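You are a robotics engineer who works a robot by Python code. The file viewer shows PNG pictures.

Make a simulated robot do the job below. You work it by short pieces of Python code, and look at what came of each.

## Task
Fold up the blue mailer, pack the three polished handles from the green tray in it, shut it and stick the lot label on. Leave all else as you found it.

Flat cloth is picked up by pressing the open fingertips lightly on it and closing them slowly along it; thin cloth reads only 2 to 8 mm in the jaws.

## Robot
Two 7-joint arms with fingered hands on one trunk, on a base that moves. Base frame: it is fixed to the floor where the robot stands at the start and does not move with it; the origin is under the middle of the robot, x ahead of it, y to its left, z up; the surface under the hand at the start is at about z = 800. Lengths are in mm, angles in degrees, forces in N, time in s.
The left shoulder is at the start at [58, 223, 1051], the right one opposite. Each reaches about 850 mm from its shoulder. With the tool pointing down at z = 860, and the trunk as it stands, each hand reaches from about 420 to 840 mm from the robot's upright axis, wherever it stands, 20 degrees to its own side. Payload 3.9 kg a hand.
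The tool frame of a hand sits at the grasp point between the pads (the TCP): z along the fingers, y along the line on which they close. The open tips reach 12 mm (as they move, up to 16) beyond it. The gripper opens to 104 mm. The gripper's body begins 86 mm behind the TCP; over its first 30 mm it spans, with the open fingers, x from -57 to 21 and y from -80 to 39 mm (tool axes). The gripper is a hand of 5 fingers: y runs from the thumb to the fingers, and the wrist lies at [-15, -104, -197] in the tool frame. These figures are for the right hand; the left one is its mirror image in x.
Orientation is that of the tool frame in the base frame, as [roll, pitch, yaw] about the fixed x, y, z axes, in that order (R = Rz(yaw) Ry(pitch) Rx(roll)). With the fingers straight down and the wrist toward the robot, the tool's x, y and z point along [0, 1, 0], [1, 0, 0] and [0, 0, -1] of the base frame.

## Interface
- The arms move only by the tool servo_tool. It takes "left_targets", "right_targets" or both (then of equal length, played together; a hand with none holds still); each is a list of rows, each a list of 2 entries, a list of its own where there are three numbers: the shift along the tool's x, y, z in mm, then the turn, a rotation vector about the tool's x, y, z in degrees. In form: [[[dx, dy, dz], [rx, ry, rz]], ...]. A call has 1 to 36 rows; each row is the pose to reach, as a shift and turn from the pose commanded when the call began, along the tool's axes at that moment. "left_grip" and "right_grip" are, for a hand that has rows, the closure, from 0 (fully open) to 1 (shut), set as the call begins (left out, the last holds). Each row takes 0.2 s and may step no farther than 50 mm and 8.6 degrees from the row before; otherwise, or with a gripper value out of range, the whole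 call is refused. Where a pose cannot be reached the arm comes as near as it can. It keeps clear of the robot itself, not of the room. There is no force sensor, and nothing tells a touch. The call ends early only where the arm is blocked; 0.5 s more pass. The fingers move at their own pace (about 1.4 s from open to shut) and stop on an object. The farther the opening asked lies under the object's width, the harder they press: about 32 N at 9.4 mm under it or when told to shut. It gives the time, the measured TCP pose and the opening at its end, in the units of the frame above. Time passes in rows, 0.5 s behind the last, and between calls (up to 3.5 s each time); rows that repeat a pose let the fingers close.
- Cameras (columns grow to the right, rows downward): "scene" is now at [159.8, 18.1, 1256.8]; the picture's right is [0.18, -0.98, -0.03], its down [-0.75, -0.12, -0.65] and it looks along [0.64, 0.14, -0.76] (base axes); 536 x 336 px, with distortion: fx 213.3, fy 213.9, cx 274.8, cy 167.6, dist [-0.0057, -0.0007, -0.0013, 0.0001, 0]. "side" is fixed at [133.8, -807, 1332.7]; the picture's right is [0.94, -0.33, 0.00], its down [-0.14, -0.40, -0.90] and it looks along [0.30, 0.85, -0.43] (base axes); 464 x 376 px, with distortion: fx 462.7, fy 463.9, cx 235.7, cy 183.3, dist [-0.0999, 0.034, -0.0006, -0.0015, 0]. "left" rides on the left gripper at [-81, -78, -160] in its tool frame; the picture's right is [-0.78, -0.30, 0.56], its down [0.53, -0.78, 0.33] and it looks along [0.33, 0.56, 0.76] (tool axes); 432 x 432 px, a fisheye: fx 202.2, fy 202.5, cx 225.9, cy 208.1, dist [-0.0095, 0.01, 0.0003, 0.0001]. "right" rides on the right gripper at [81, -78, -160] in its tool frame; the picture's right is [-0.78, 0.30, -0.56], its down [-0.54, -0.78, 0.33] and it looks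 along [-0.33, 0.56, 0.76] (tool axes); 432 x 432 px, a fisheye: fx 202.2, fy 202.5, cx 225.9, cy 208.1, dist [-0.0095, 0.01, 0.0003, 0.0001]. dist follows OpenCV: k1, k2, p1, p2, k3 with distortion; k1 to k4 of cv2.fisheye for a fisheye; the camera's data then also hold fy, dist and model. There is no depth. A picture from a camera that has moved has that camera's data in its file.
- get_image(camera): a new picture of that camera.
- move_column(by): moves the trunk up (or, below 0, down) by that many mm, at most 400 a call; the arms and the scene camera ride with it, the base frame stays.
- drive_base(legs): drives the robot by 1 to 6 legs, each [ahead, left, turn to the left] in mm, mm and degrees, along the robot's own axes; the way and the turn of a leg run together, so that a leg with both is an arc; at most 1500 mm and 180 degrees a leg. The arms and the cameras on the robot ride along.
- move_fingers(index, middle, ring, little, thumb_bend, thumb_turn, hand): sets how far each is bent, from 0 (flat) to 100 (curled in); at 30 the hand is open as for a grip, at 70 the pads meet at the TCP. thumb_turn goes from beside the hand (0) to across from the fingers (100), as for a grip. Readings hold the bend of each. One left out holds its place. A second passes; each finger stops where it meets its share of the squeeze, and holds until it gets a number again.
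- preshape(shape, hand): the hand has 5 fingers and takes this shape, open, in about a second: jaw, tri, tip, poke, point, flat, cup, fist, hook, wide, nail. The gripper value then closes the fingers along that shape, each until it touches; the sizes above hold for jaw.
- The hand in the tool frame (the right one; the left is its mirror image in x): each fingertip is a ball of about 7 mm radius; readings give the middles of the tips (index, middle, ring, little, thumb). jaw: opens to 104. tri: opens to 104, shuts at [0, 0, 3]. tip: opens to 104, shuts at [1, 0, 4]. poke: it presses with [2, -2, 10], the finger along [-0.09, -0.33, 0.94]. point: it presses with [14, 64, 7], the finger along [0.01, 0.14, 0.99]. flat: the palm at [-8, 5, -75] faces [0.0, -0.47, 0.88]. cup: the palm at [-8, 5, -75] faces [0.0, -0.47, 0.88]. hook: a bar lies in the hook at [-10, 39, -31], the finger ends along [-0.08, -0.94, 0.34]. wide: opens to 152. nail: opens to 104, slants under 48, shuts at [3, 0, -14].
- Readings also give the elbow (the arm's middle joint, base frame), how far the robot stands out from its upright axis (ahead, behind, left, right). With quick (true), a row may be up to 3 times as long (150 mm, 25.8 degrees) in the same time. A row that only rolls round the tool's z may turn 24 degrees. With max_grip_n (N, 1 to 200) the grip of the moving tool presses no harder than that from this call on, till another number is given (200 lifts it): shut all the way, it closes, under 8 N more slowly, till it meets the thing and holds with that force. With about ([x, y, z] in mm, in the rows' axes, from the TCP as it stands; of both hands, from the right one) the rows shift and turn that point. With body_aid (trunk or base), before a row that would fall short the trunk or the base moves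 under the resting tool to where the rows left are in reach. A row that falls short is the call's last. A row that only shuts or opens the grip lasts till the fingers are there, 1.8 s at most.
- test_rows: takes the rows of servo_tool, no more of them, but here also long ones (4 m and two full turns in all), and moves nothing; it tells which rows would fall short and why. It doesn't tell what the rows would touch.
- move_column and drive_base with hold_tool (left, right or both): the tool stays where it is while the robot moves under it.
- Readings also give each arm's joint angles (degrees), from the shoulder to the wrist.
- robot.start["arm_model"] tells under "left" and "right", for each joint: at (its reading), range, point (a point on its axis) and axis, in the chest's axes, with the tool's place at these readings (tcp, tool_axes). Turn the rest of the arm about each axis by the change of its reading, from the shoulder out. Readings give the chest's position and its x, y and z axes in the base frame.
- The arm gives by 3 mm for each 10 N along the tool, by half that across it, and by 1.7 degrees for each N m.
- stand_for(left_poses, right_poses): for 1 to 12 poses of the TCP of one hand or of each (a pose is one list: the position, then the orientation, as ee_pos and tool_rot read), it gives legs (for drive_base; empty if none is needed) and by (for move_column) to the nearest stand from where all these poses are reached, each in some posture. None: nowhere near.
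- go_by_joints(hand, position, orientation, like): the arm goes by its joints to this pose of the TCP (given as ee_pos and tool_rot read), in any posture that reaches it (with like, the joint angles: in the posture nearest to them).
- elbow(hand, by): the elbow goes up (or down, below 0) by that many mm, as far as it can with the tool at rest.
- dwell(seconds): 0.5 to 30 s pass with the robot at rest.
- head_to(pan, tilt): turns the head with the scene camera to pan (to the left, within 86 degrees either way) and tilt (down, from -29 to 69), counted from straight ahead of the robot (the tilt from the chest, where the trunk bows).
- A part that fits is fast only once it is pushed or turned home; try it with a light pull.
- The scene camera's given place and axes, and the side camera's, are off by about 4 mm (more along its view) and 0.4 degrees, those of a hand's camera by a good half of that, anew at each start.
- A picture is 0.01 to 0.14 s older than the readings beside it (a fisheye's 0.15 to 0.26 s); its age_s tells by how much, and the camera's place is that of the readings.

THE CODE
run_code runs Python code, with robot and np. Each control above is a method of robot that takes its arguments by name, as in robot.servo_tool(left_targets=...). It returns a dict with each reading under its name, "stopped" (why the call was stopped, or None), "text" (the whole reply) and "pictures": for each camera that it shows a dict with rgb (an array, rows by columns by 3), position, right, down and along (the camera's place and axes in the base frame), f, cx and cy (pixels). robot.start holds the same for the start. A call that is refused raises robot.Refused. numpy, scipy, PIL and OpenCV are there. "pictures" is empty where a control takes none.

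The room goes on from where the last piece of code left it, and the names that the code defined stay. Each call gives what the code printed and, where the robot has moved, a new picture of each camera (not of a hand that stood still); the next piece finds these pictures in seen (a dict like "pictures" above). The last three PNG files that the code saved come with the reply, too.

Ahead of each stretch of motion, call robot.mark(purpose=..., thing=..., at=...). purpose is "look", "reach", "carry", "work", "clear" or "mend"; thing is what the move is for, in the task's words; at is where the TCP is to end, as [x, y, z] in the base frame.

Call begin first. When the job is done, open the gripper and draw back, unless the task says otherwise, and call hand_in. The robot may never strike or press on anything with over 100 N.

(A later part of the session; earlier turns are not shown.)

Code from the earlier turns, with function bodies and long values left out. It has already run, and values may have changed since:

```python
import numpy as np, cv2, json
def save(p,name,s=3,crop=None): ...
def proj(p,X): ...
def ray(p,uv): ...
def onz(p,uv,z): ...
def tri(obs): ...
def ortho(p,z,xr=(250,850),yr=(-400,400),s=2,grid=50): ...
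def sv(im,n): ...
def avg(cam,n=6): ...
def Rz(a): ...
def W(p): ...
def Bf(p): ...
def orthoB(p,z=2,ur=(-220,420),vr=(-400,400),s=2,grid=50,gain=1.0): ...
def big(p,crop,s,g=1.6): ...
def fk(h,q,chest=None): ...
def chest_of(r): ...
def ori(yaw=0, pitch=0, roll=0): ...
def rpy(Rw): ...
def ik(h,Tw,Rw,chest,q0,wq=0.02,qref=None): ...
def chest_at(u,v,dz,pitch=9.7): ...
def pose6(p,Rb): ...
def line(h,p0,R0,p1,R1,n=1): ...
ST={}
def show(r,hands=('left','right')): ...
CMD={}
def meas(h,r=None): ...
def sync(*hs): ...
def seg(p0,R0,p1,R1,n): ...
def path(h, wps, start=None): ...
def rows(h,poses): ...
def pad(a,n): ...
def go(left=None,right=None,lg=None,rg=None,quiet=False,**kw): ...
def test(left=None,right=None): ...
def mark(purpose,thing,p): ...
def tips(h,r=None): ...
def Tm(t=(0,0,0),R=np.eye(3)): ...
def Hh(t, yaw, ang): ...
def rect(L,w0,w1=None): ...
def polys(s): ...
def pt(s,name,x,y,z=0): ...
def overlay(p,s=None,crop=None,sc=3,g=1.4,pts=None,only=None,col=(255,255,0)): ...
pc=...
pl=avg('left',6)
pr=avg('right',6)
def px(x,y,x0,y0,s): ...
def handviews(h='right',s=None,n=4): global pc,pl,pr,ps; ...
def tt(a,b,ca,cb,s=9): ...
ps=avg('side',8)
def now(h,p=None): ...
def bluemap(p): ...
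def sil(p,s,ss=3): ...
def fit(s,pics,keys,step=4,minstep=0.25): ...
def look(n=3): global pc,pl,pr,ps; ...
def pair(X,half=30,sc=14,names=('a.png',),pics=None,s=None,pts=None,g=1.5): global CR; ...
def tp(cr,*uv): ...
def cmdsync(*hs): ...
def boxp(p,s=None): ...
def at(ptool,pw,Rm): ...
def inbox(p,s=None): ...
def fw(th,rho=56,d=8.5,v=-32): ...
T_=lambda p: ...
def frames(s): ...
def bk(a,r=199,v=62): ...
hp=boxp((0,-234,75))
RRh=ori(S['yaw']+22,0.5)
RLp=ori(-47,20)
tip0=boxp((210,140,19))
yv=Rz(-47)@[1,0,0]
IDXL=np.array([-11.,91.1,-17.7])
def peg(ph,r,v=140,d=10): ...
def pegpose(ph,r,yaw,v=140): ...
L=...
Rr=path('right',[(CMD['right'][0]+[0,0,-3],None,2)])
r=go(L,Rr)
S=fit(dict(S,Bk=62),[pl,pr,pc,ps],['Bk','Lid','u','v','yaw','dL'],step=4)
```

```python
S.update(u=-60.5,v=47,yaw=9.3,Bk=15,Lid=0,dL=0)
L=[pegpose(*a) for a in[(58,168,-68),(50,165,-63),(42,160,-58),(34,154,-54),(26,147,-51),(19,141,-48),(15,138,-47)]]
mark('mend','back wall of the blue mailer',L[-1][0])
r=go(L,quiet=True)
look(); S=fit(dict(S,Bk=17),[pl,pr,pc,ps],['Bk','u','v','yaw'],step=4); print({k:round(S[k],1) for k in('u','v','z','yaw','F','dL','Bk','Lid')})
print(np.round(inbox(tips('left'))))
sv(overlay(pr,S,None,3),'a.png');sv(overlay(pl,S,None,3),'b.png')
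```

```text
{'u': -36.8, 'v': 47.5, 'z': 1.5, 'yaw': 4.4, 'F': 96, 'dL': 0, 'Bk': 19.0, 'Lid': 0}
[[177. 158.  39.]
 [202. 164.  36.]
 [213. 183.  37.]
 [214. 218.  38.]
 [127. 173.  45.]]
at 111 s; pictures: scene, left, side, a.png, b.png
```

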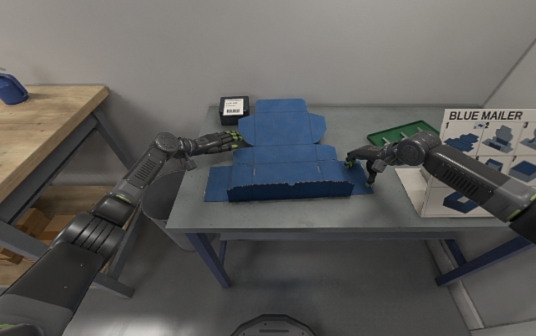

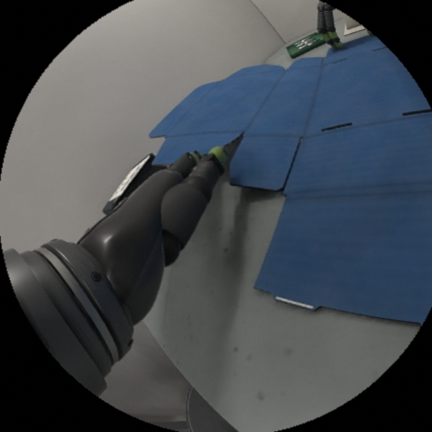

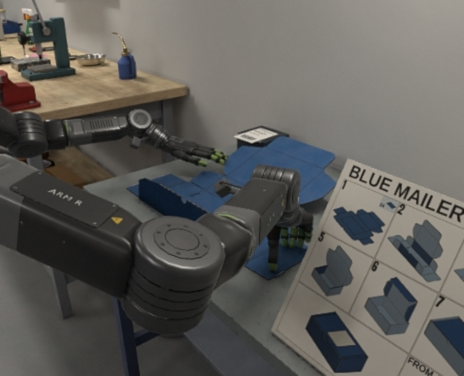

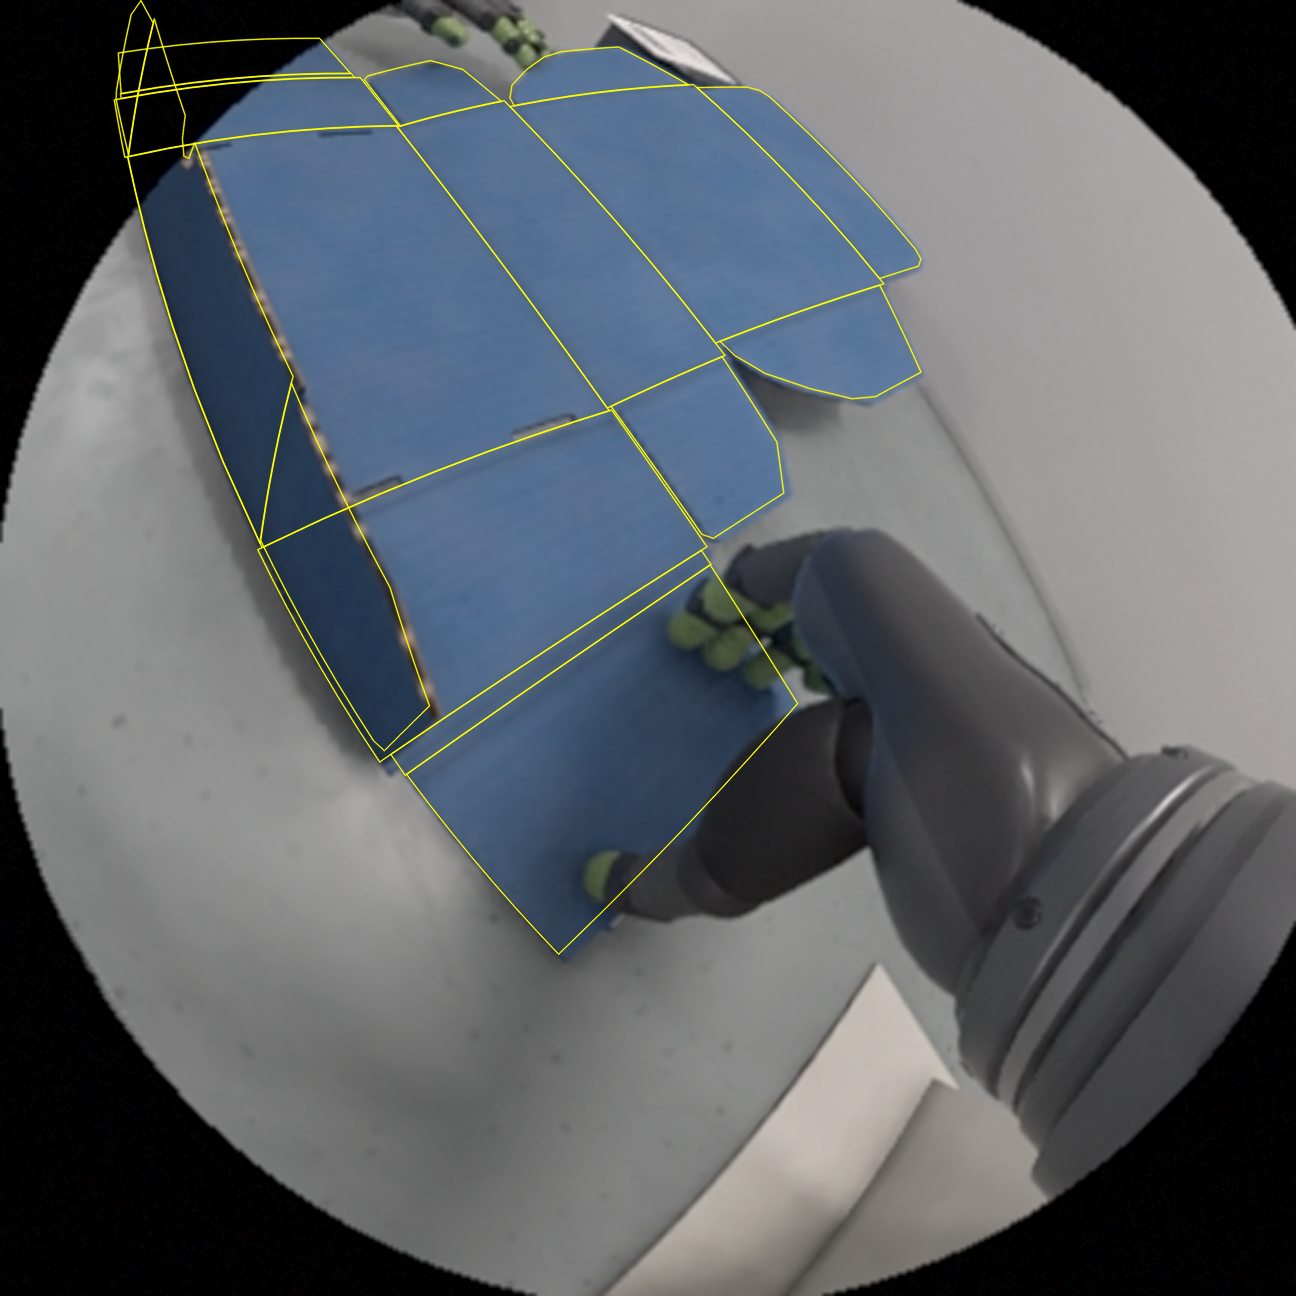

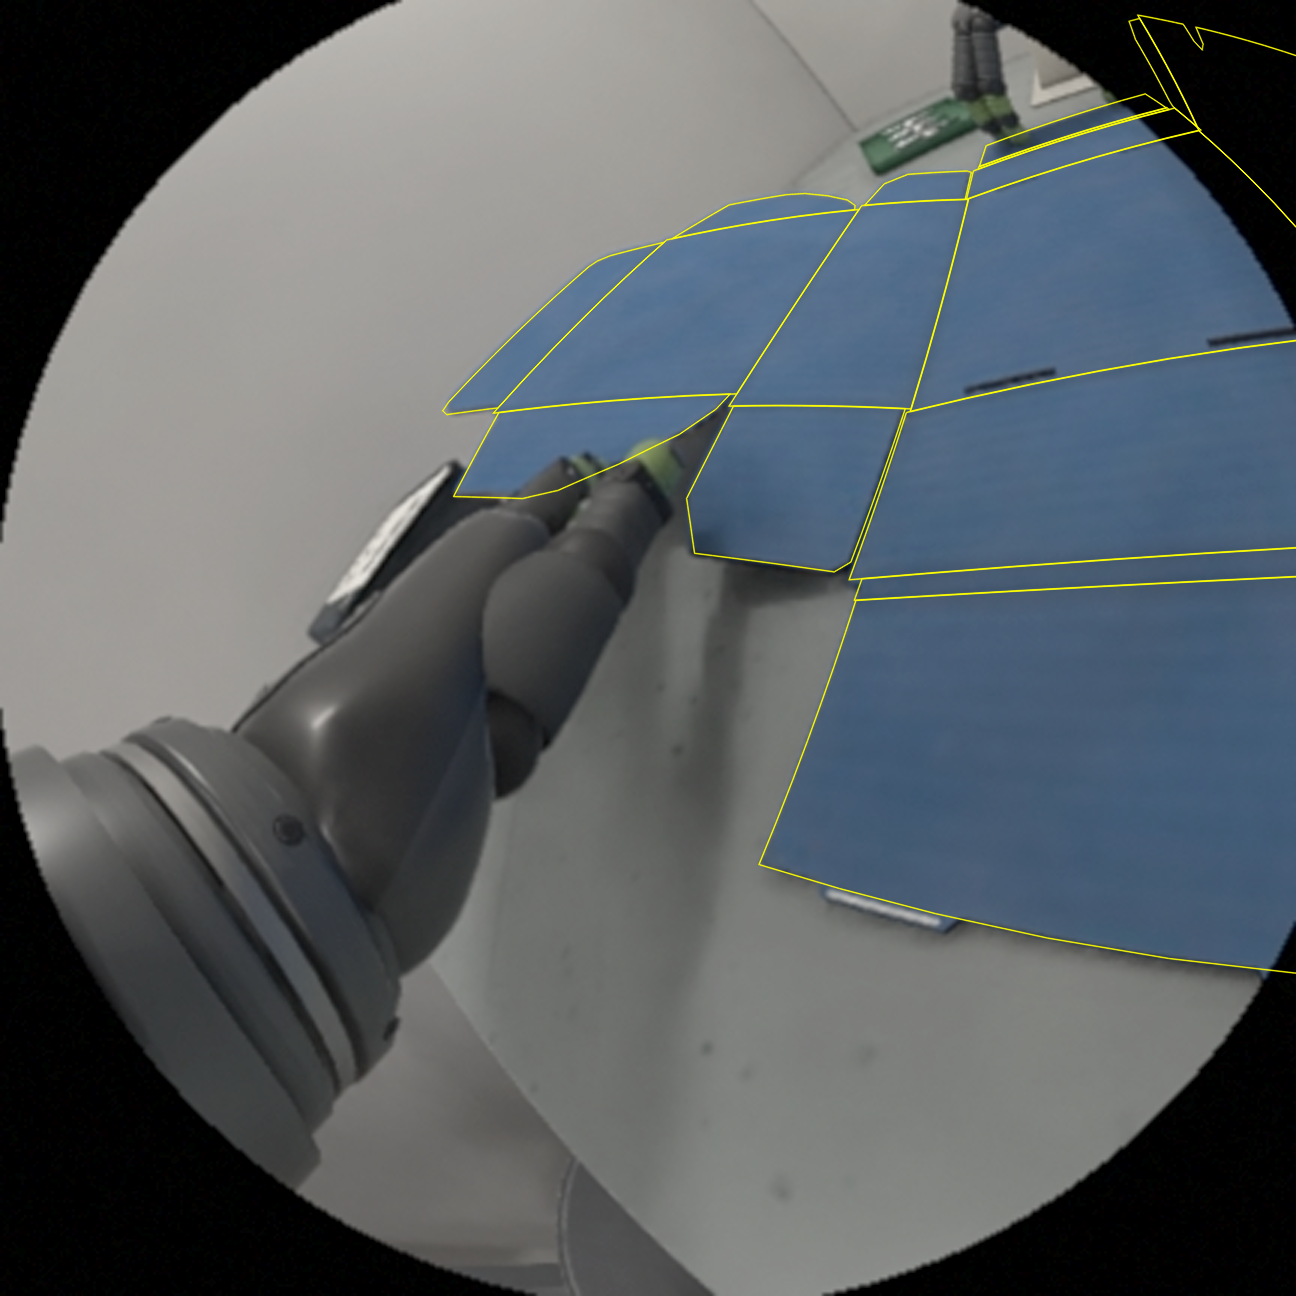

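```python
print(ST['left_fingertips'],ST['left_bend'],now('left')[0]-CMD['left'][0])
IDXL=np.array([-11.,94,-21.])
RLp=ori(-45,20)
L=path('left',[(at(IDXL,boxp((165,195,32)),RLp),RLp,20),(at(IDXL,boxp((178,192,19)),RLp),RLp,12),(at(IDXL,boxp((218,138,22)),RLp),RLp,14)])
RRh=ori(S['yaw']+60,0.5)
Rr=[CMD['right']]*(len(L)-1)+path('right',[(CMD['right'][0]+[0,0,24],None,14),(boxp((-5,-150,70)),ori(S['yaw']+45,0),38),(boxp((-20,-25,45)),RRh,35),(boxp((-20,-25,22)),RRh,12),(boxp((-20,-25,8)),RRh,7)])
test(L,Rr)
mark('mend','bottom panel of the blue mailer',Rr[-1][0])
r=go(L,Rr)
look(); S=fit(dict(S,Bk=17),[pl,pr,pc,ps],['Bk','u','v','yaw'],step=4); print({k:round(S[k],1) for k in('u','v','z','yaw','F','dL','Bk','Lid')})
print(np.round(inbox(tips('left'))));print(np.round(inbox(tips('right'))))
sv(overlay(pr,S,None,3),'a.png');sv(overlay(pl,S,None,3),'b.png')
```

```text
[[-11.3, 95.8, -26.1], [12.6, 105.4, -19.6], [32.6, 98.2, -23.8], [55.3, 73.5, -33.9], [-40.0, 57.2, -46.5]] [0.0, 1.0, 0.0, 1.0, 70.0, 0.0] [-0.09001648  0.78826499  0.34435858]
every row is in reach
left fingertips at the last pose, as now bent (base frame): [[543.0, 319.0, 828.0], [562.0, 335.0, 824.0], [564.0, 357.0, 826.0], [552.0, 389.0, 827.0], [490.0, 314.0, 834.0]]
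right fingertips at the last pose, as now bent (base frame): [[384.0, 126.0, 803.0], [399.0, 124.0, 803.0], [416.0, 122.0, 807.0], [432.0, 121.0, 821.0], [376.0, 34.0, 804.0]]
{'stopped': None, 'clock': 115.6, 'robot x, y, heading': [-146.2, -21.6, 18.0], 'chest position': [-154.6, -23.1, 1139.0], 'head pan, tilt': [0.0, 44.0]}
left B [120.4 266.4 -30. ] z [ 0.24 -0.25 -0.94] y [ 0.66 -0.66  0.35] gap 95.9 flat q [ 62  16 -35  29  90 -47 -69] elbow [-283  388  181]
right B [-54.9  21.9  14.4] z [ 0.01  0.   -1.  ] y [0.43 0.9  0.01] gap 79.8 jaw q [ 68  33 -73  86  79 -54 -18] elbow [-300 -300  218]
   left meas-cmd [ 0.  -0.7 -0.1] rot [-0.3  0.  -0.1]
   right meas-cmd [-0.2  0.9  6.4] rot [-0.3 -0.1 -0.1]
{'u': -34.2, 'v': 46.2, 'z': 1.5, 'yaw': 3.2, 'F': 96, 'dL': 0, 'Bk': 21.2, 'Lid': 0}
[[211. 142.  26.]
 [238. 149.  25.]
 [247. 170.  26.]
 [247. 204.  31.]
 [162. 157.  34.]]
[[ -6.  20.  11.]
 [  9.  11.  12.]
 [ 24.   5.  15.]
 [ 39.  -1.  29.]
 [-45. -66.  12.]]
at 116 s; pictures: scene, right, left, side, a.png, b.png
```

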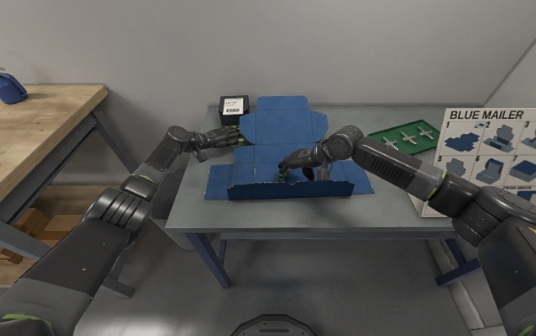

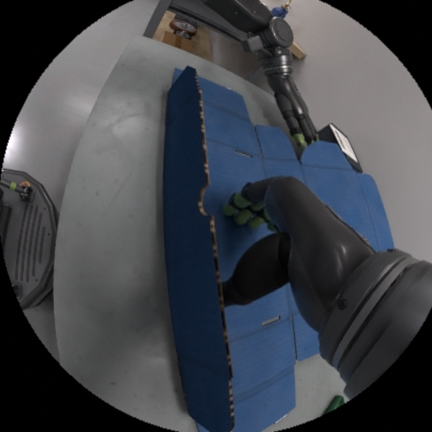

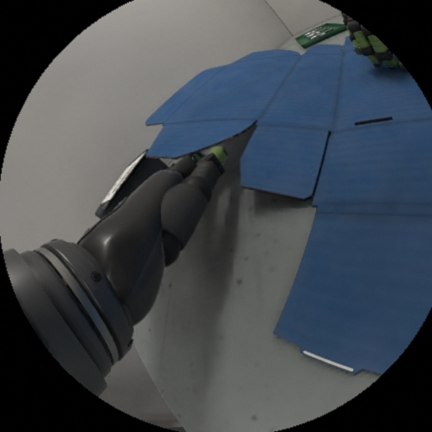

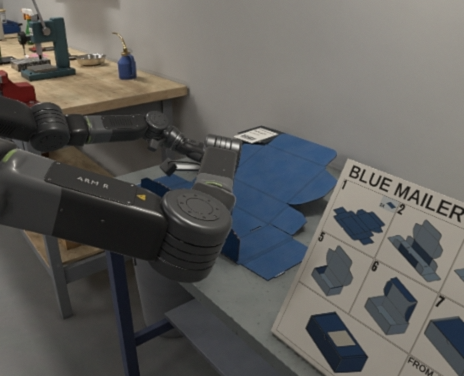

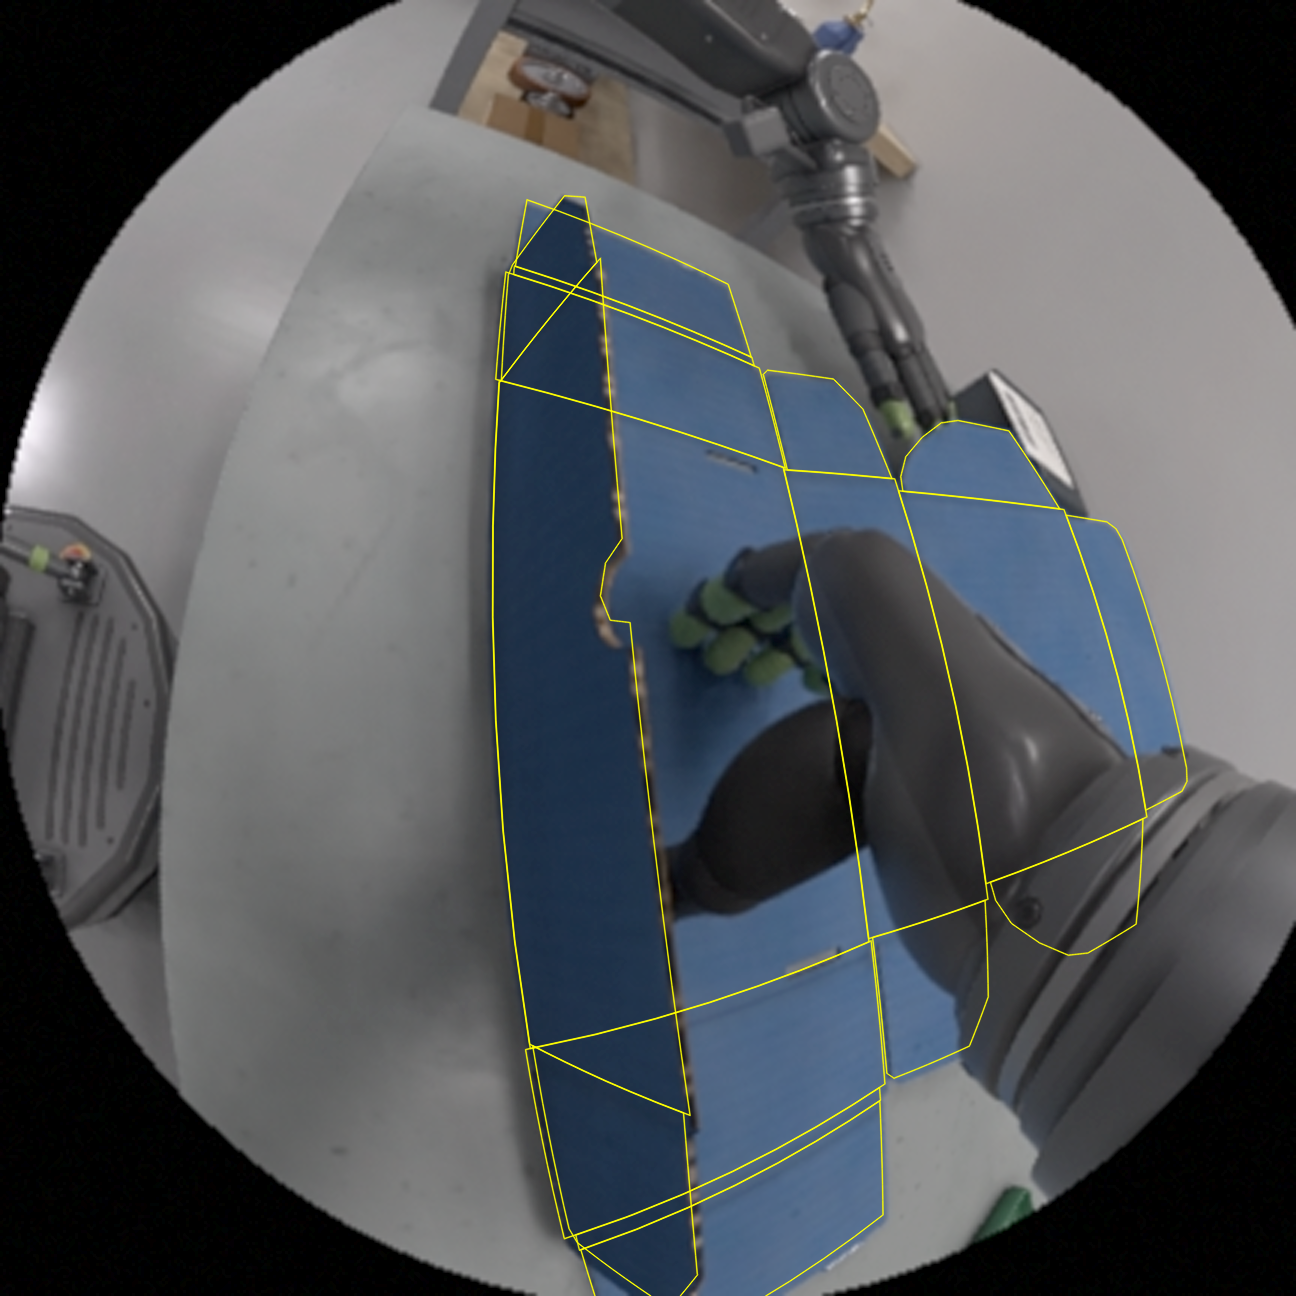

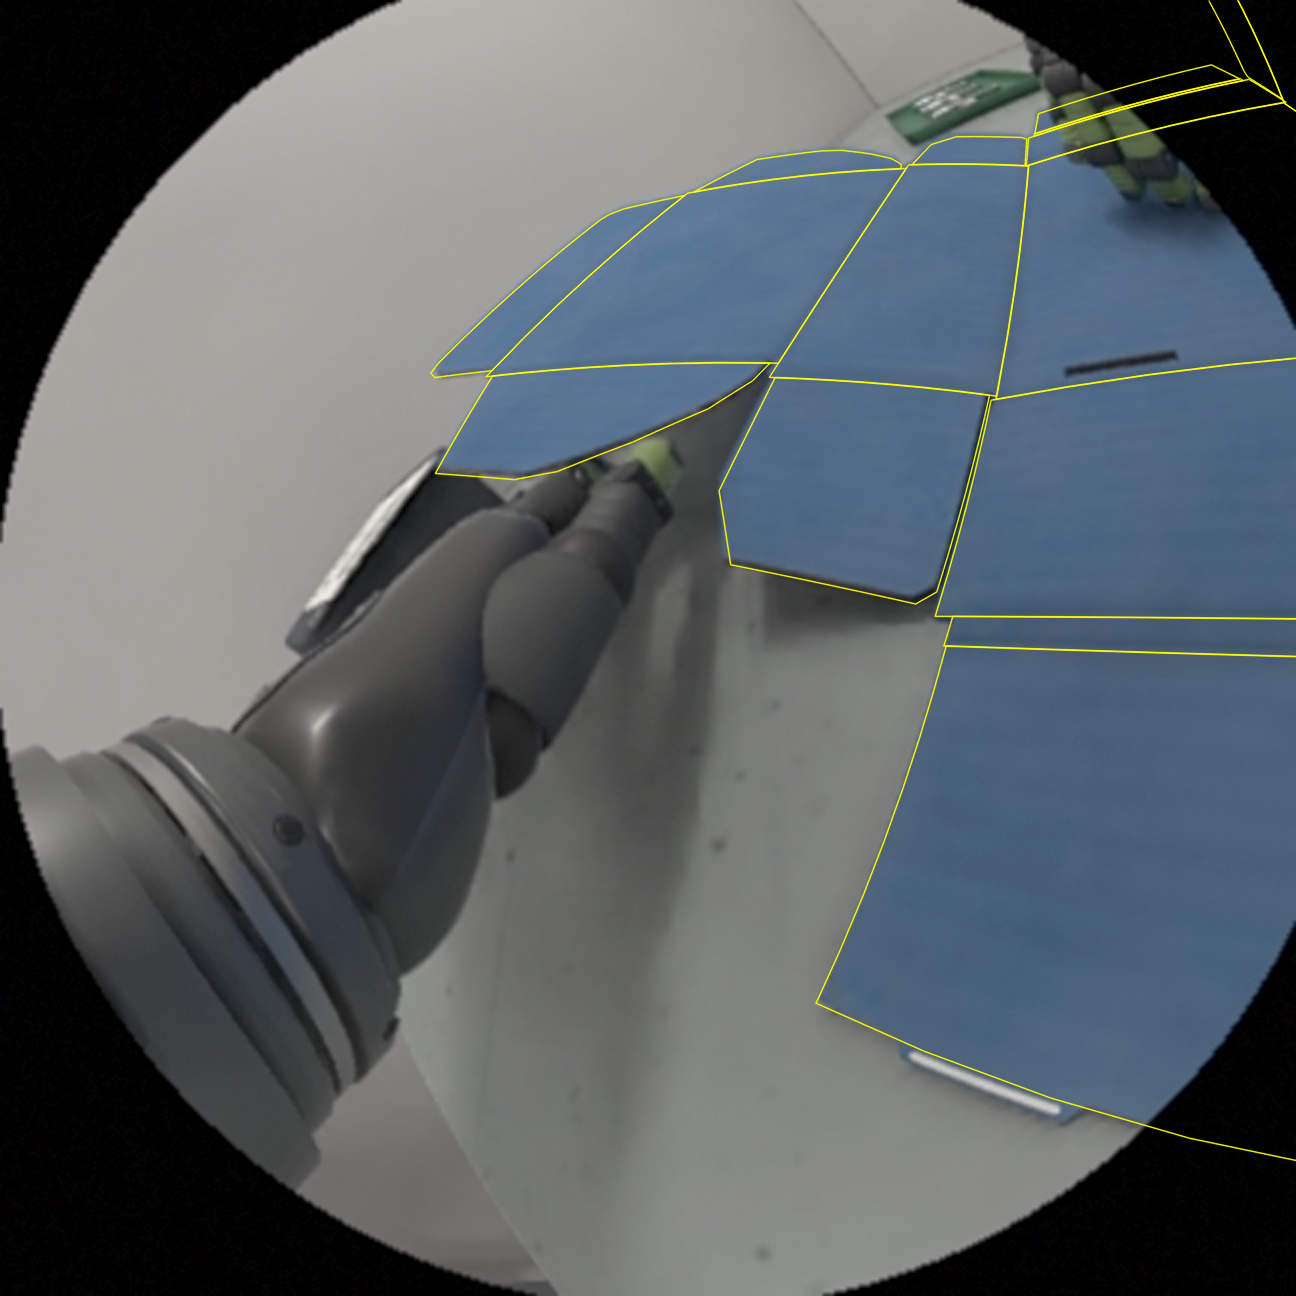

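```python
IDXL=np.array([-11.3,95.8,-26.1])
L=[pegpose(*a) for a in[(17,135,-48,143),(22,135,-50,143),(28,138,-52,142),(35,145,-54,139),(42,152,-57,137),(49,158,-60,136),(56,163,-63,135),(63,166,-66,135),(70,168,-68,135),(77,168,-70,135),(84,168,-72,135),(91,168,-76,135),(97,168,-81,135),(102,168,-85,135)]]
test(L)
mark('work','back wall of the blue mailer',L[-1][0])
r=go(L)
look(); S=fit(dict(S,Bk=92,Lid=4),[pl,pr,pc,ps],['Bk','Lid','u','v','yaw','dL'],step=4); print({k:round(S[k],1) for k in('u','v','z','yaw','F','dL','Bk','Lid')})
print(np.round(inbox(tips('left'))))
sv(overlay(pr,S,None,3),'a.png');sv(overlay(pl,S,None,3),'b.png');sv(overlay(ps,S,(70,50,350,320),4),'c.png')
```

```text
every row is in reach
left fingertips at the last pose, as now bent (base frame): [[394.0, 253.0, 967.0], [419.0, 252.0, 966.0], [435.0, 268.0, 967.0], [446.0, 300.0, 972.0], [351.0, 283.0, 975.0]]
{'stopped': None, 'clock': 118.9, 'robot x, y, heading': [-146.2, -21.6, 18.0], 'chest position': [-154.6, -22.2, 1138.9], 'head pan, tilt': [0.0, 44.0]}
left B [ 14.9 266.7 111.1] z [ 0.03 -0.35 -0.94] y [ 0.09 -0.93  0.35] gap 95.9 flat q [ 68  26 -36  48 100 -87 -76] elbow [-285  446  222]
   left meas-cmd [ 1.8  1.  -0. ] rot [-0.3  0.1  0.2]
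{'u': -32.8, 'v': 45.2, 'z': 1.5, 'yaw': 3.1, 'F': 96, 'dL': 8.2, 'Bk': 95.8, 'Lid': 8.2}
[[ 50. 137. 166.]
 [ 75. 126. 166.]
 [ 95. 136. 167.]
 [116. 162. 172.]
 [ 21. 180. 175.]]
at 119 s; pictures: scene, left, side, a.png, b.png, c.png
```

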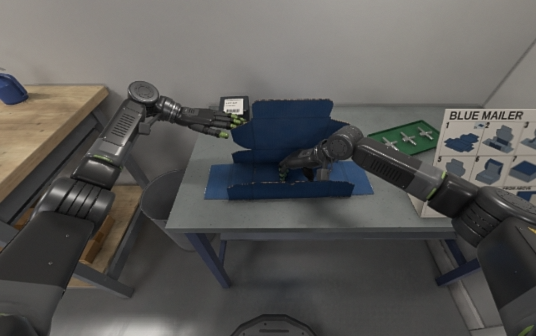

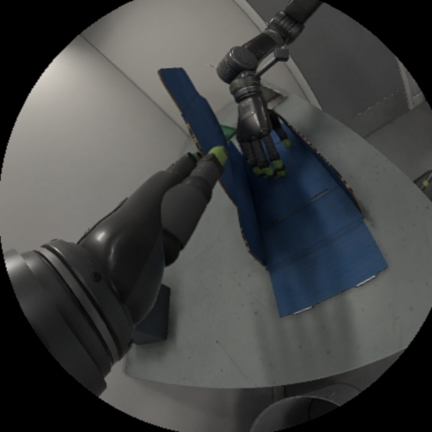

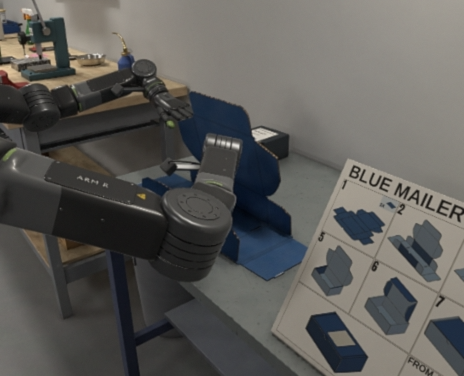

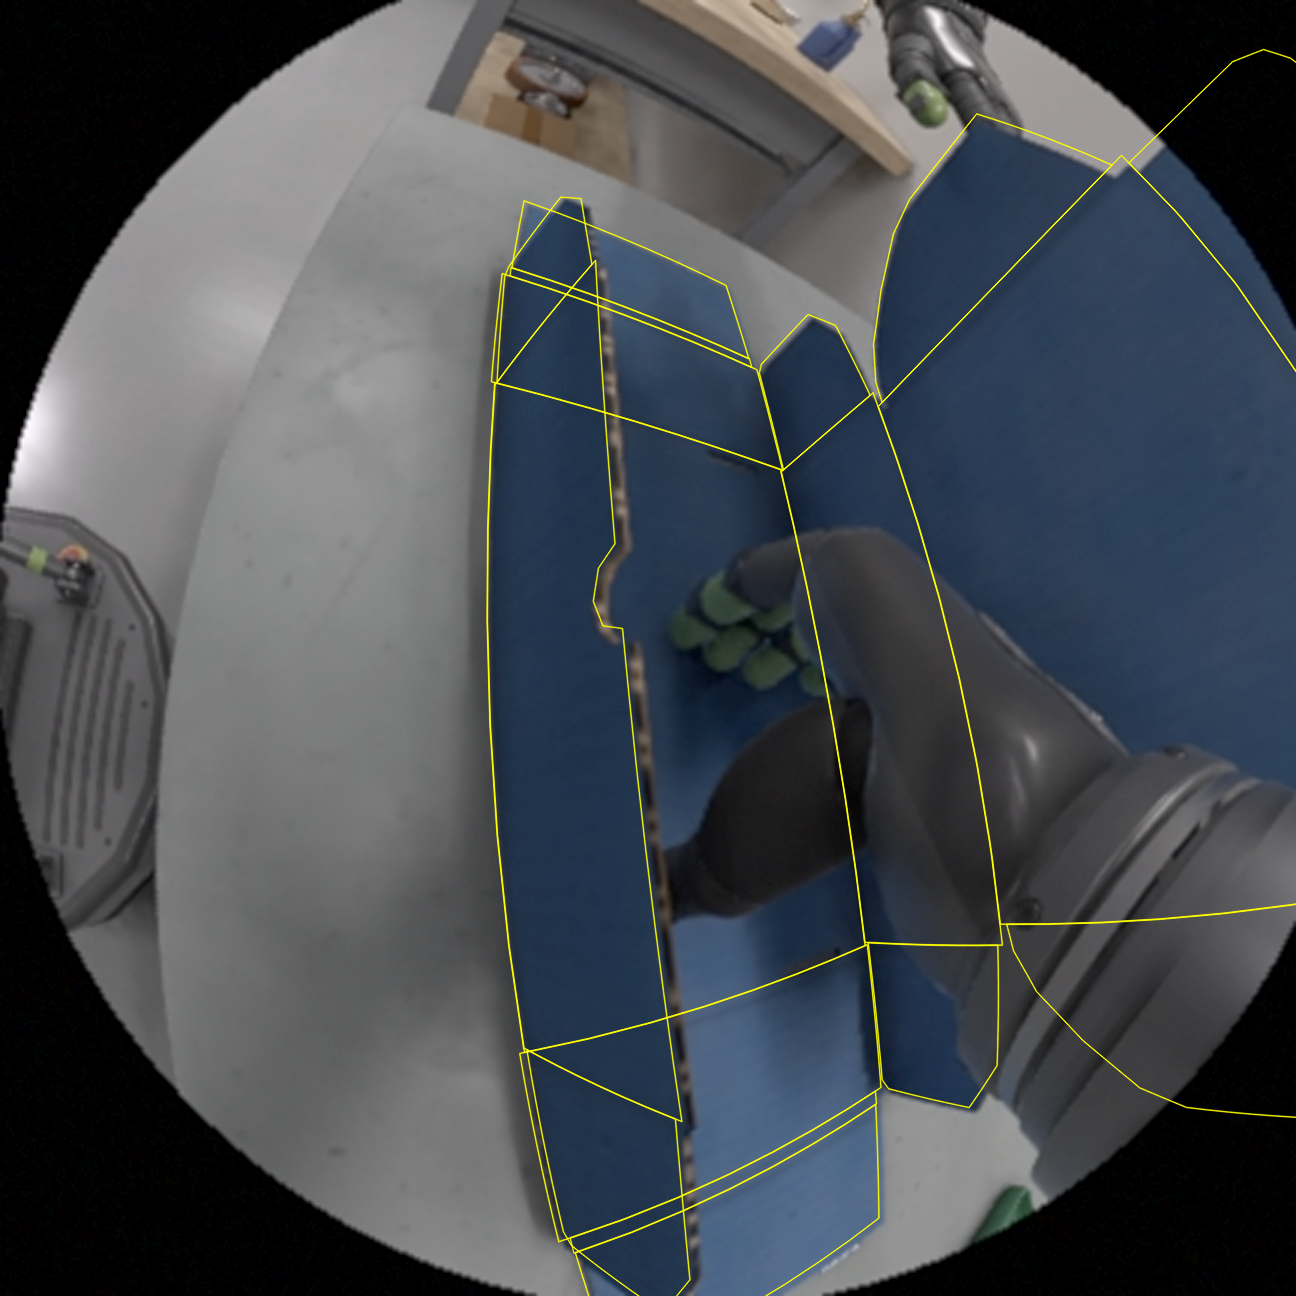

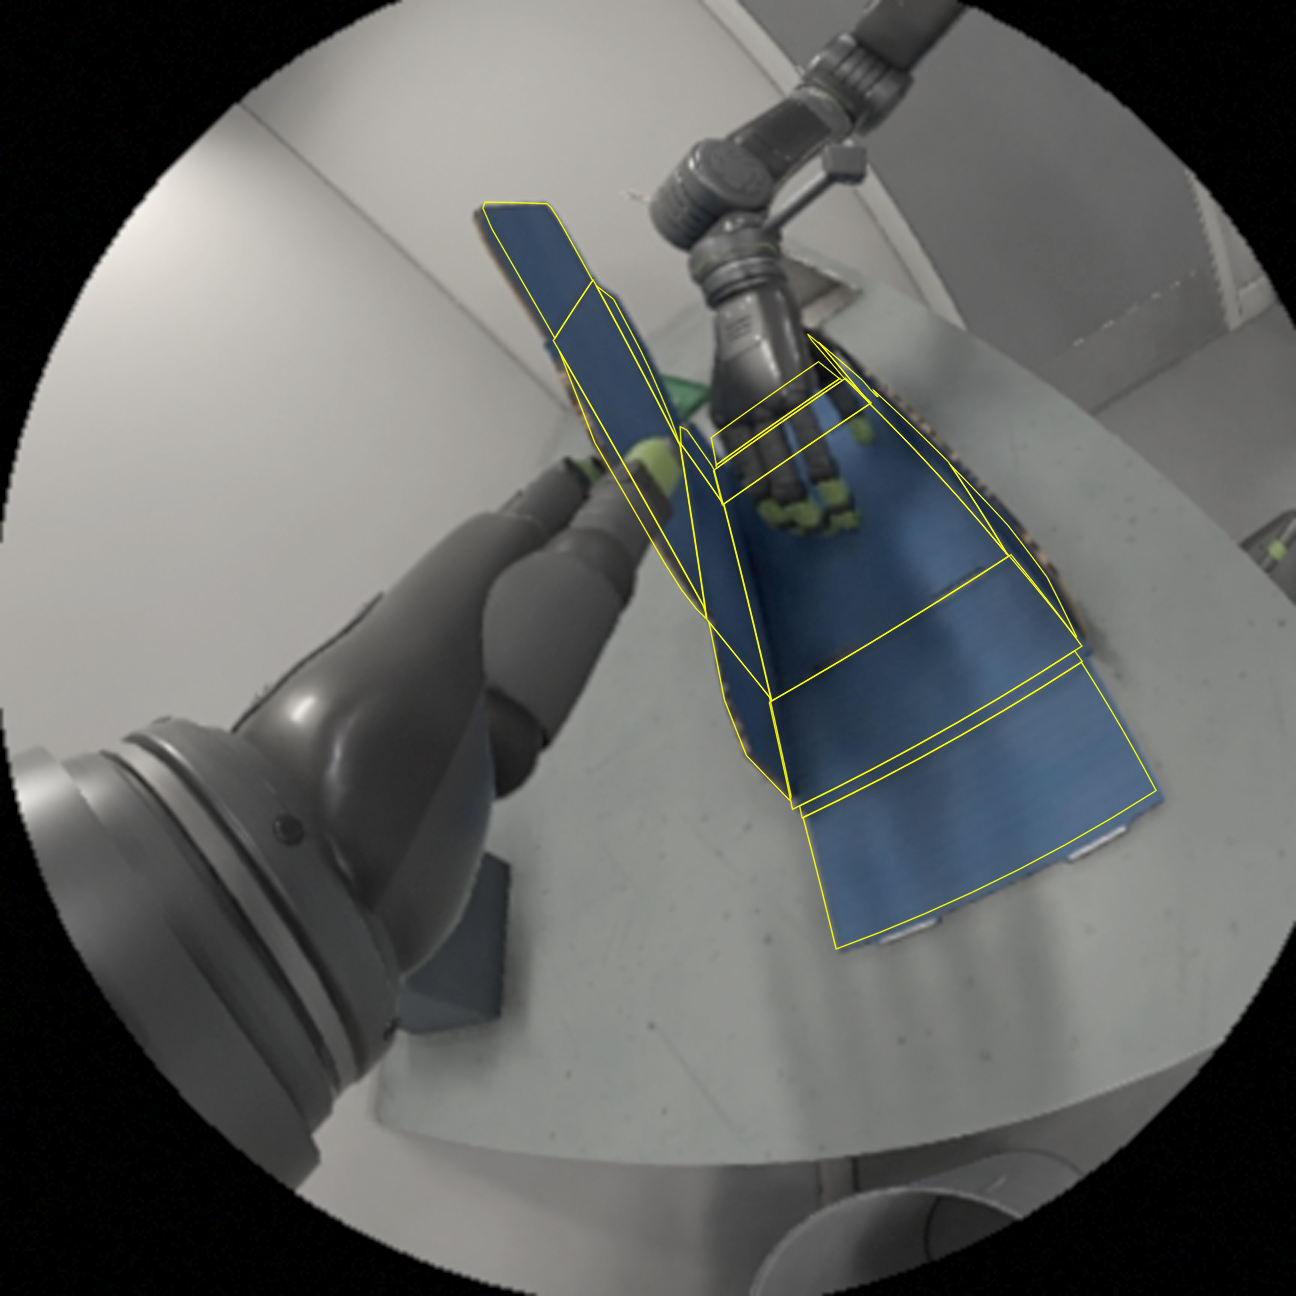

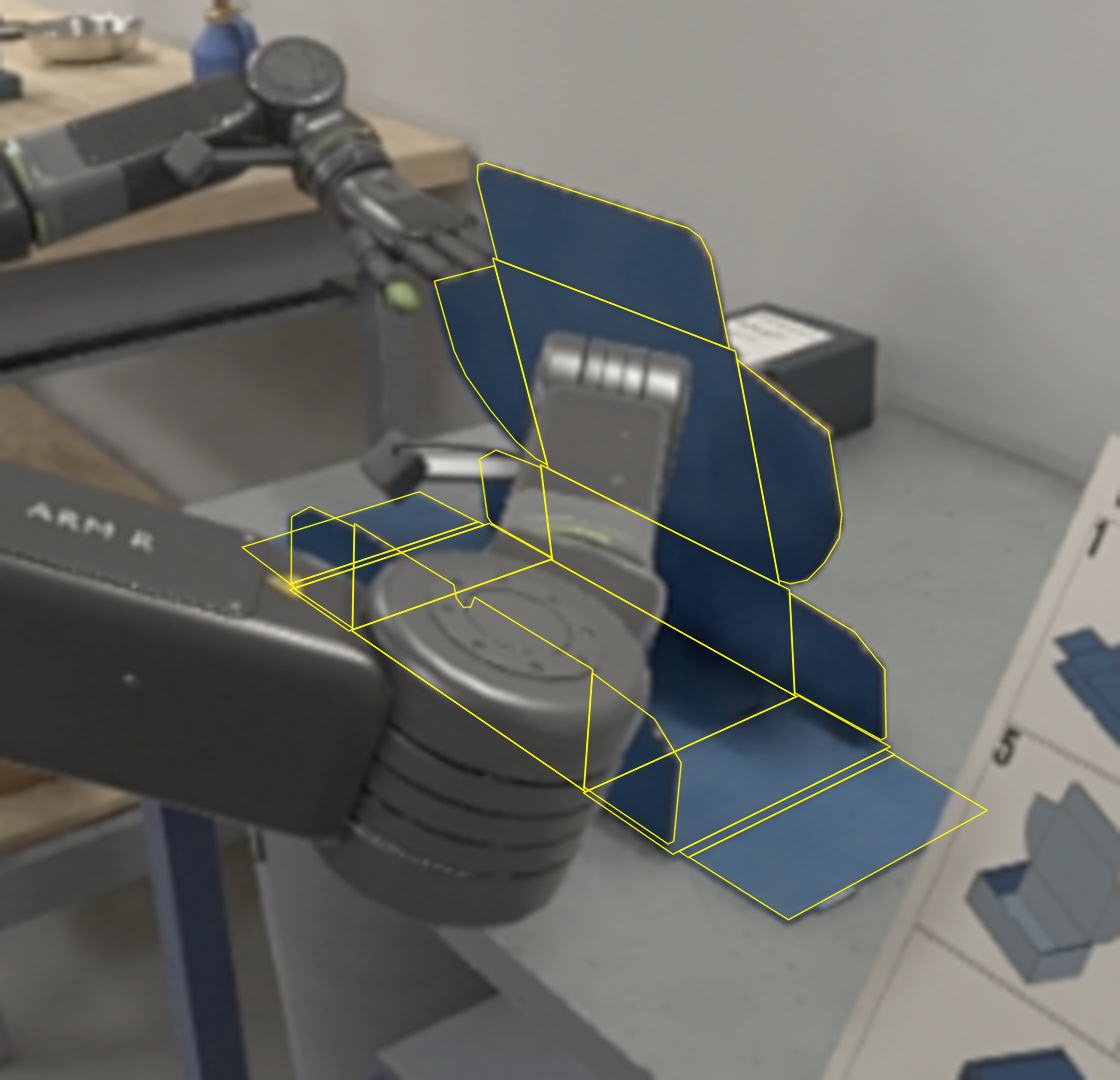

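```python
L=[pegpose(*a) for a in[(92,165,-78,135),(81,160,-72,135),(70,156,-67,135),(59,152,-63,135),(49,150,-60,135),(42,148,-58,136)]]
RRh=ori(S['yaw']+18,0.5)
Rr=[CMD['right']]*(len(L)-1)+path('right',[(CMD['right'][0]+[0,0,26],None,14),(boxp((-5,-150,55)),ori(S['yaw']+40,0),38),(boxp((2,-237,35)),RRh,32),(boxp((2,-237,20)),RRh,12),(boxp((2,-237,5)),RRh,7)])
test(L,Rr)
mark('reach','right side panel of the blue mailer',Rr[-1][0])
r=go(L,Rr,rg=0.12)
look(); S=fit(dict(S,Bk=50,Lid=0,dL=0),[pl,pr,pc,ps],['Bk','Lid','u','v','yaw','dL'],step=4); print({k:round(S[k],1) for k in('u','v','z','yaw','F','dL','Bk','Lid')})
print(np.round(inbox(tips('left'))));print(np.round(inbox(tips('right'))))
sv(overlay(pr,S,None,3),'a.png');sv(overlay(pl,S,None,3),'b.png')
```

```text
every row is in reach
left fingertips at the last pose, as now bent (base frame): [[528.0, 304.0, 891.0], [552.0, 314.0, 892.0], [559.0, 336.0, 893.0], [554.0, 369.0, 897.0], [477.0, 311.0, 900.0]]
right fingertips at the last pose, as now bent (base frame): [[514.0, -79.0, 801.0], [525.0, -92.0, 801.0], [535.0, -104.0, 805.0], [546.0, -116.0, 819.0], [446.0, -141.0, 800.0]]
{'stopped': None, 'clock': 123.5, 'robot x, y, heading': [-146.2, -21.6, 18.0], 'chest position': [-156.1, -23.2, 1138.3], 'head pan, tilt': [0.0, 44.0]}
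left B [118.5 262.5  37.9] z [ 0.18 -0.29 -0.94] y [ 0.5  -0.8   0.34] gap 0.3 flat q [ 79  10 -34   3  96 -64 -88] elbow [-244  355  267]
right B [ -16.  -190.8   12.4] z [ 0.02  0.   -1.  ] y [0.93 0.36 0.02] gap 90.1 jaw q [ 64  54 -70  90  62 -48  17] elbow [-375 -389  242]
   left meas-cmd [-0.5 -3.7  1.6] rot [-0.  -0.  -0.2]
   right meas-cmd [2.  0.5 7.4] rot [-0.1 -0.9  0. ]
{'u': -33.8, 'v': 39.5, 'z': 1.5, 'yaw': 1.9, 'F': 96, 'dL': 3.0, 'Bk': 52.0, 'Lid': -1.0}
[[190. 141.  93.]
 [216. 143.  93.]
 [230. 161.  94.]
 [236. 194.  99.]
 [144. 165. 101.]]
[[  58. -208.   10.]
 [  62. -224.   10.]
 [  69. -240.   14.]
 [  70. -254.   29.]
 [ -43. -249.    9.]]
at 123 s; pictures: scene, right, left, side, a.png, b.png
```

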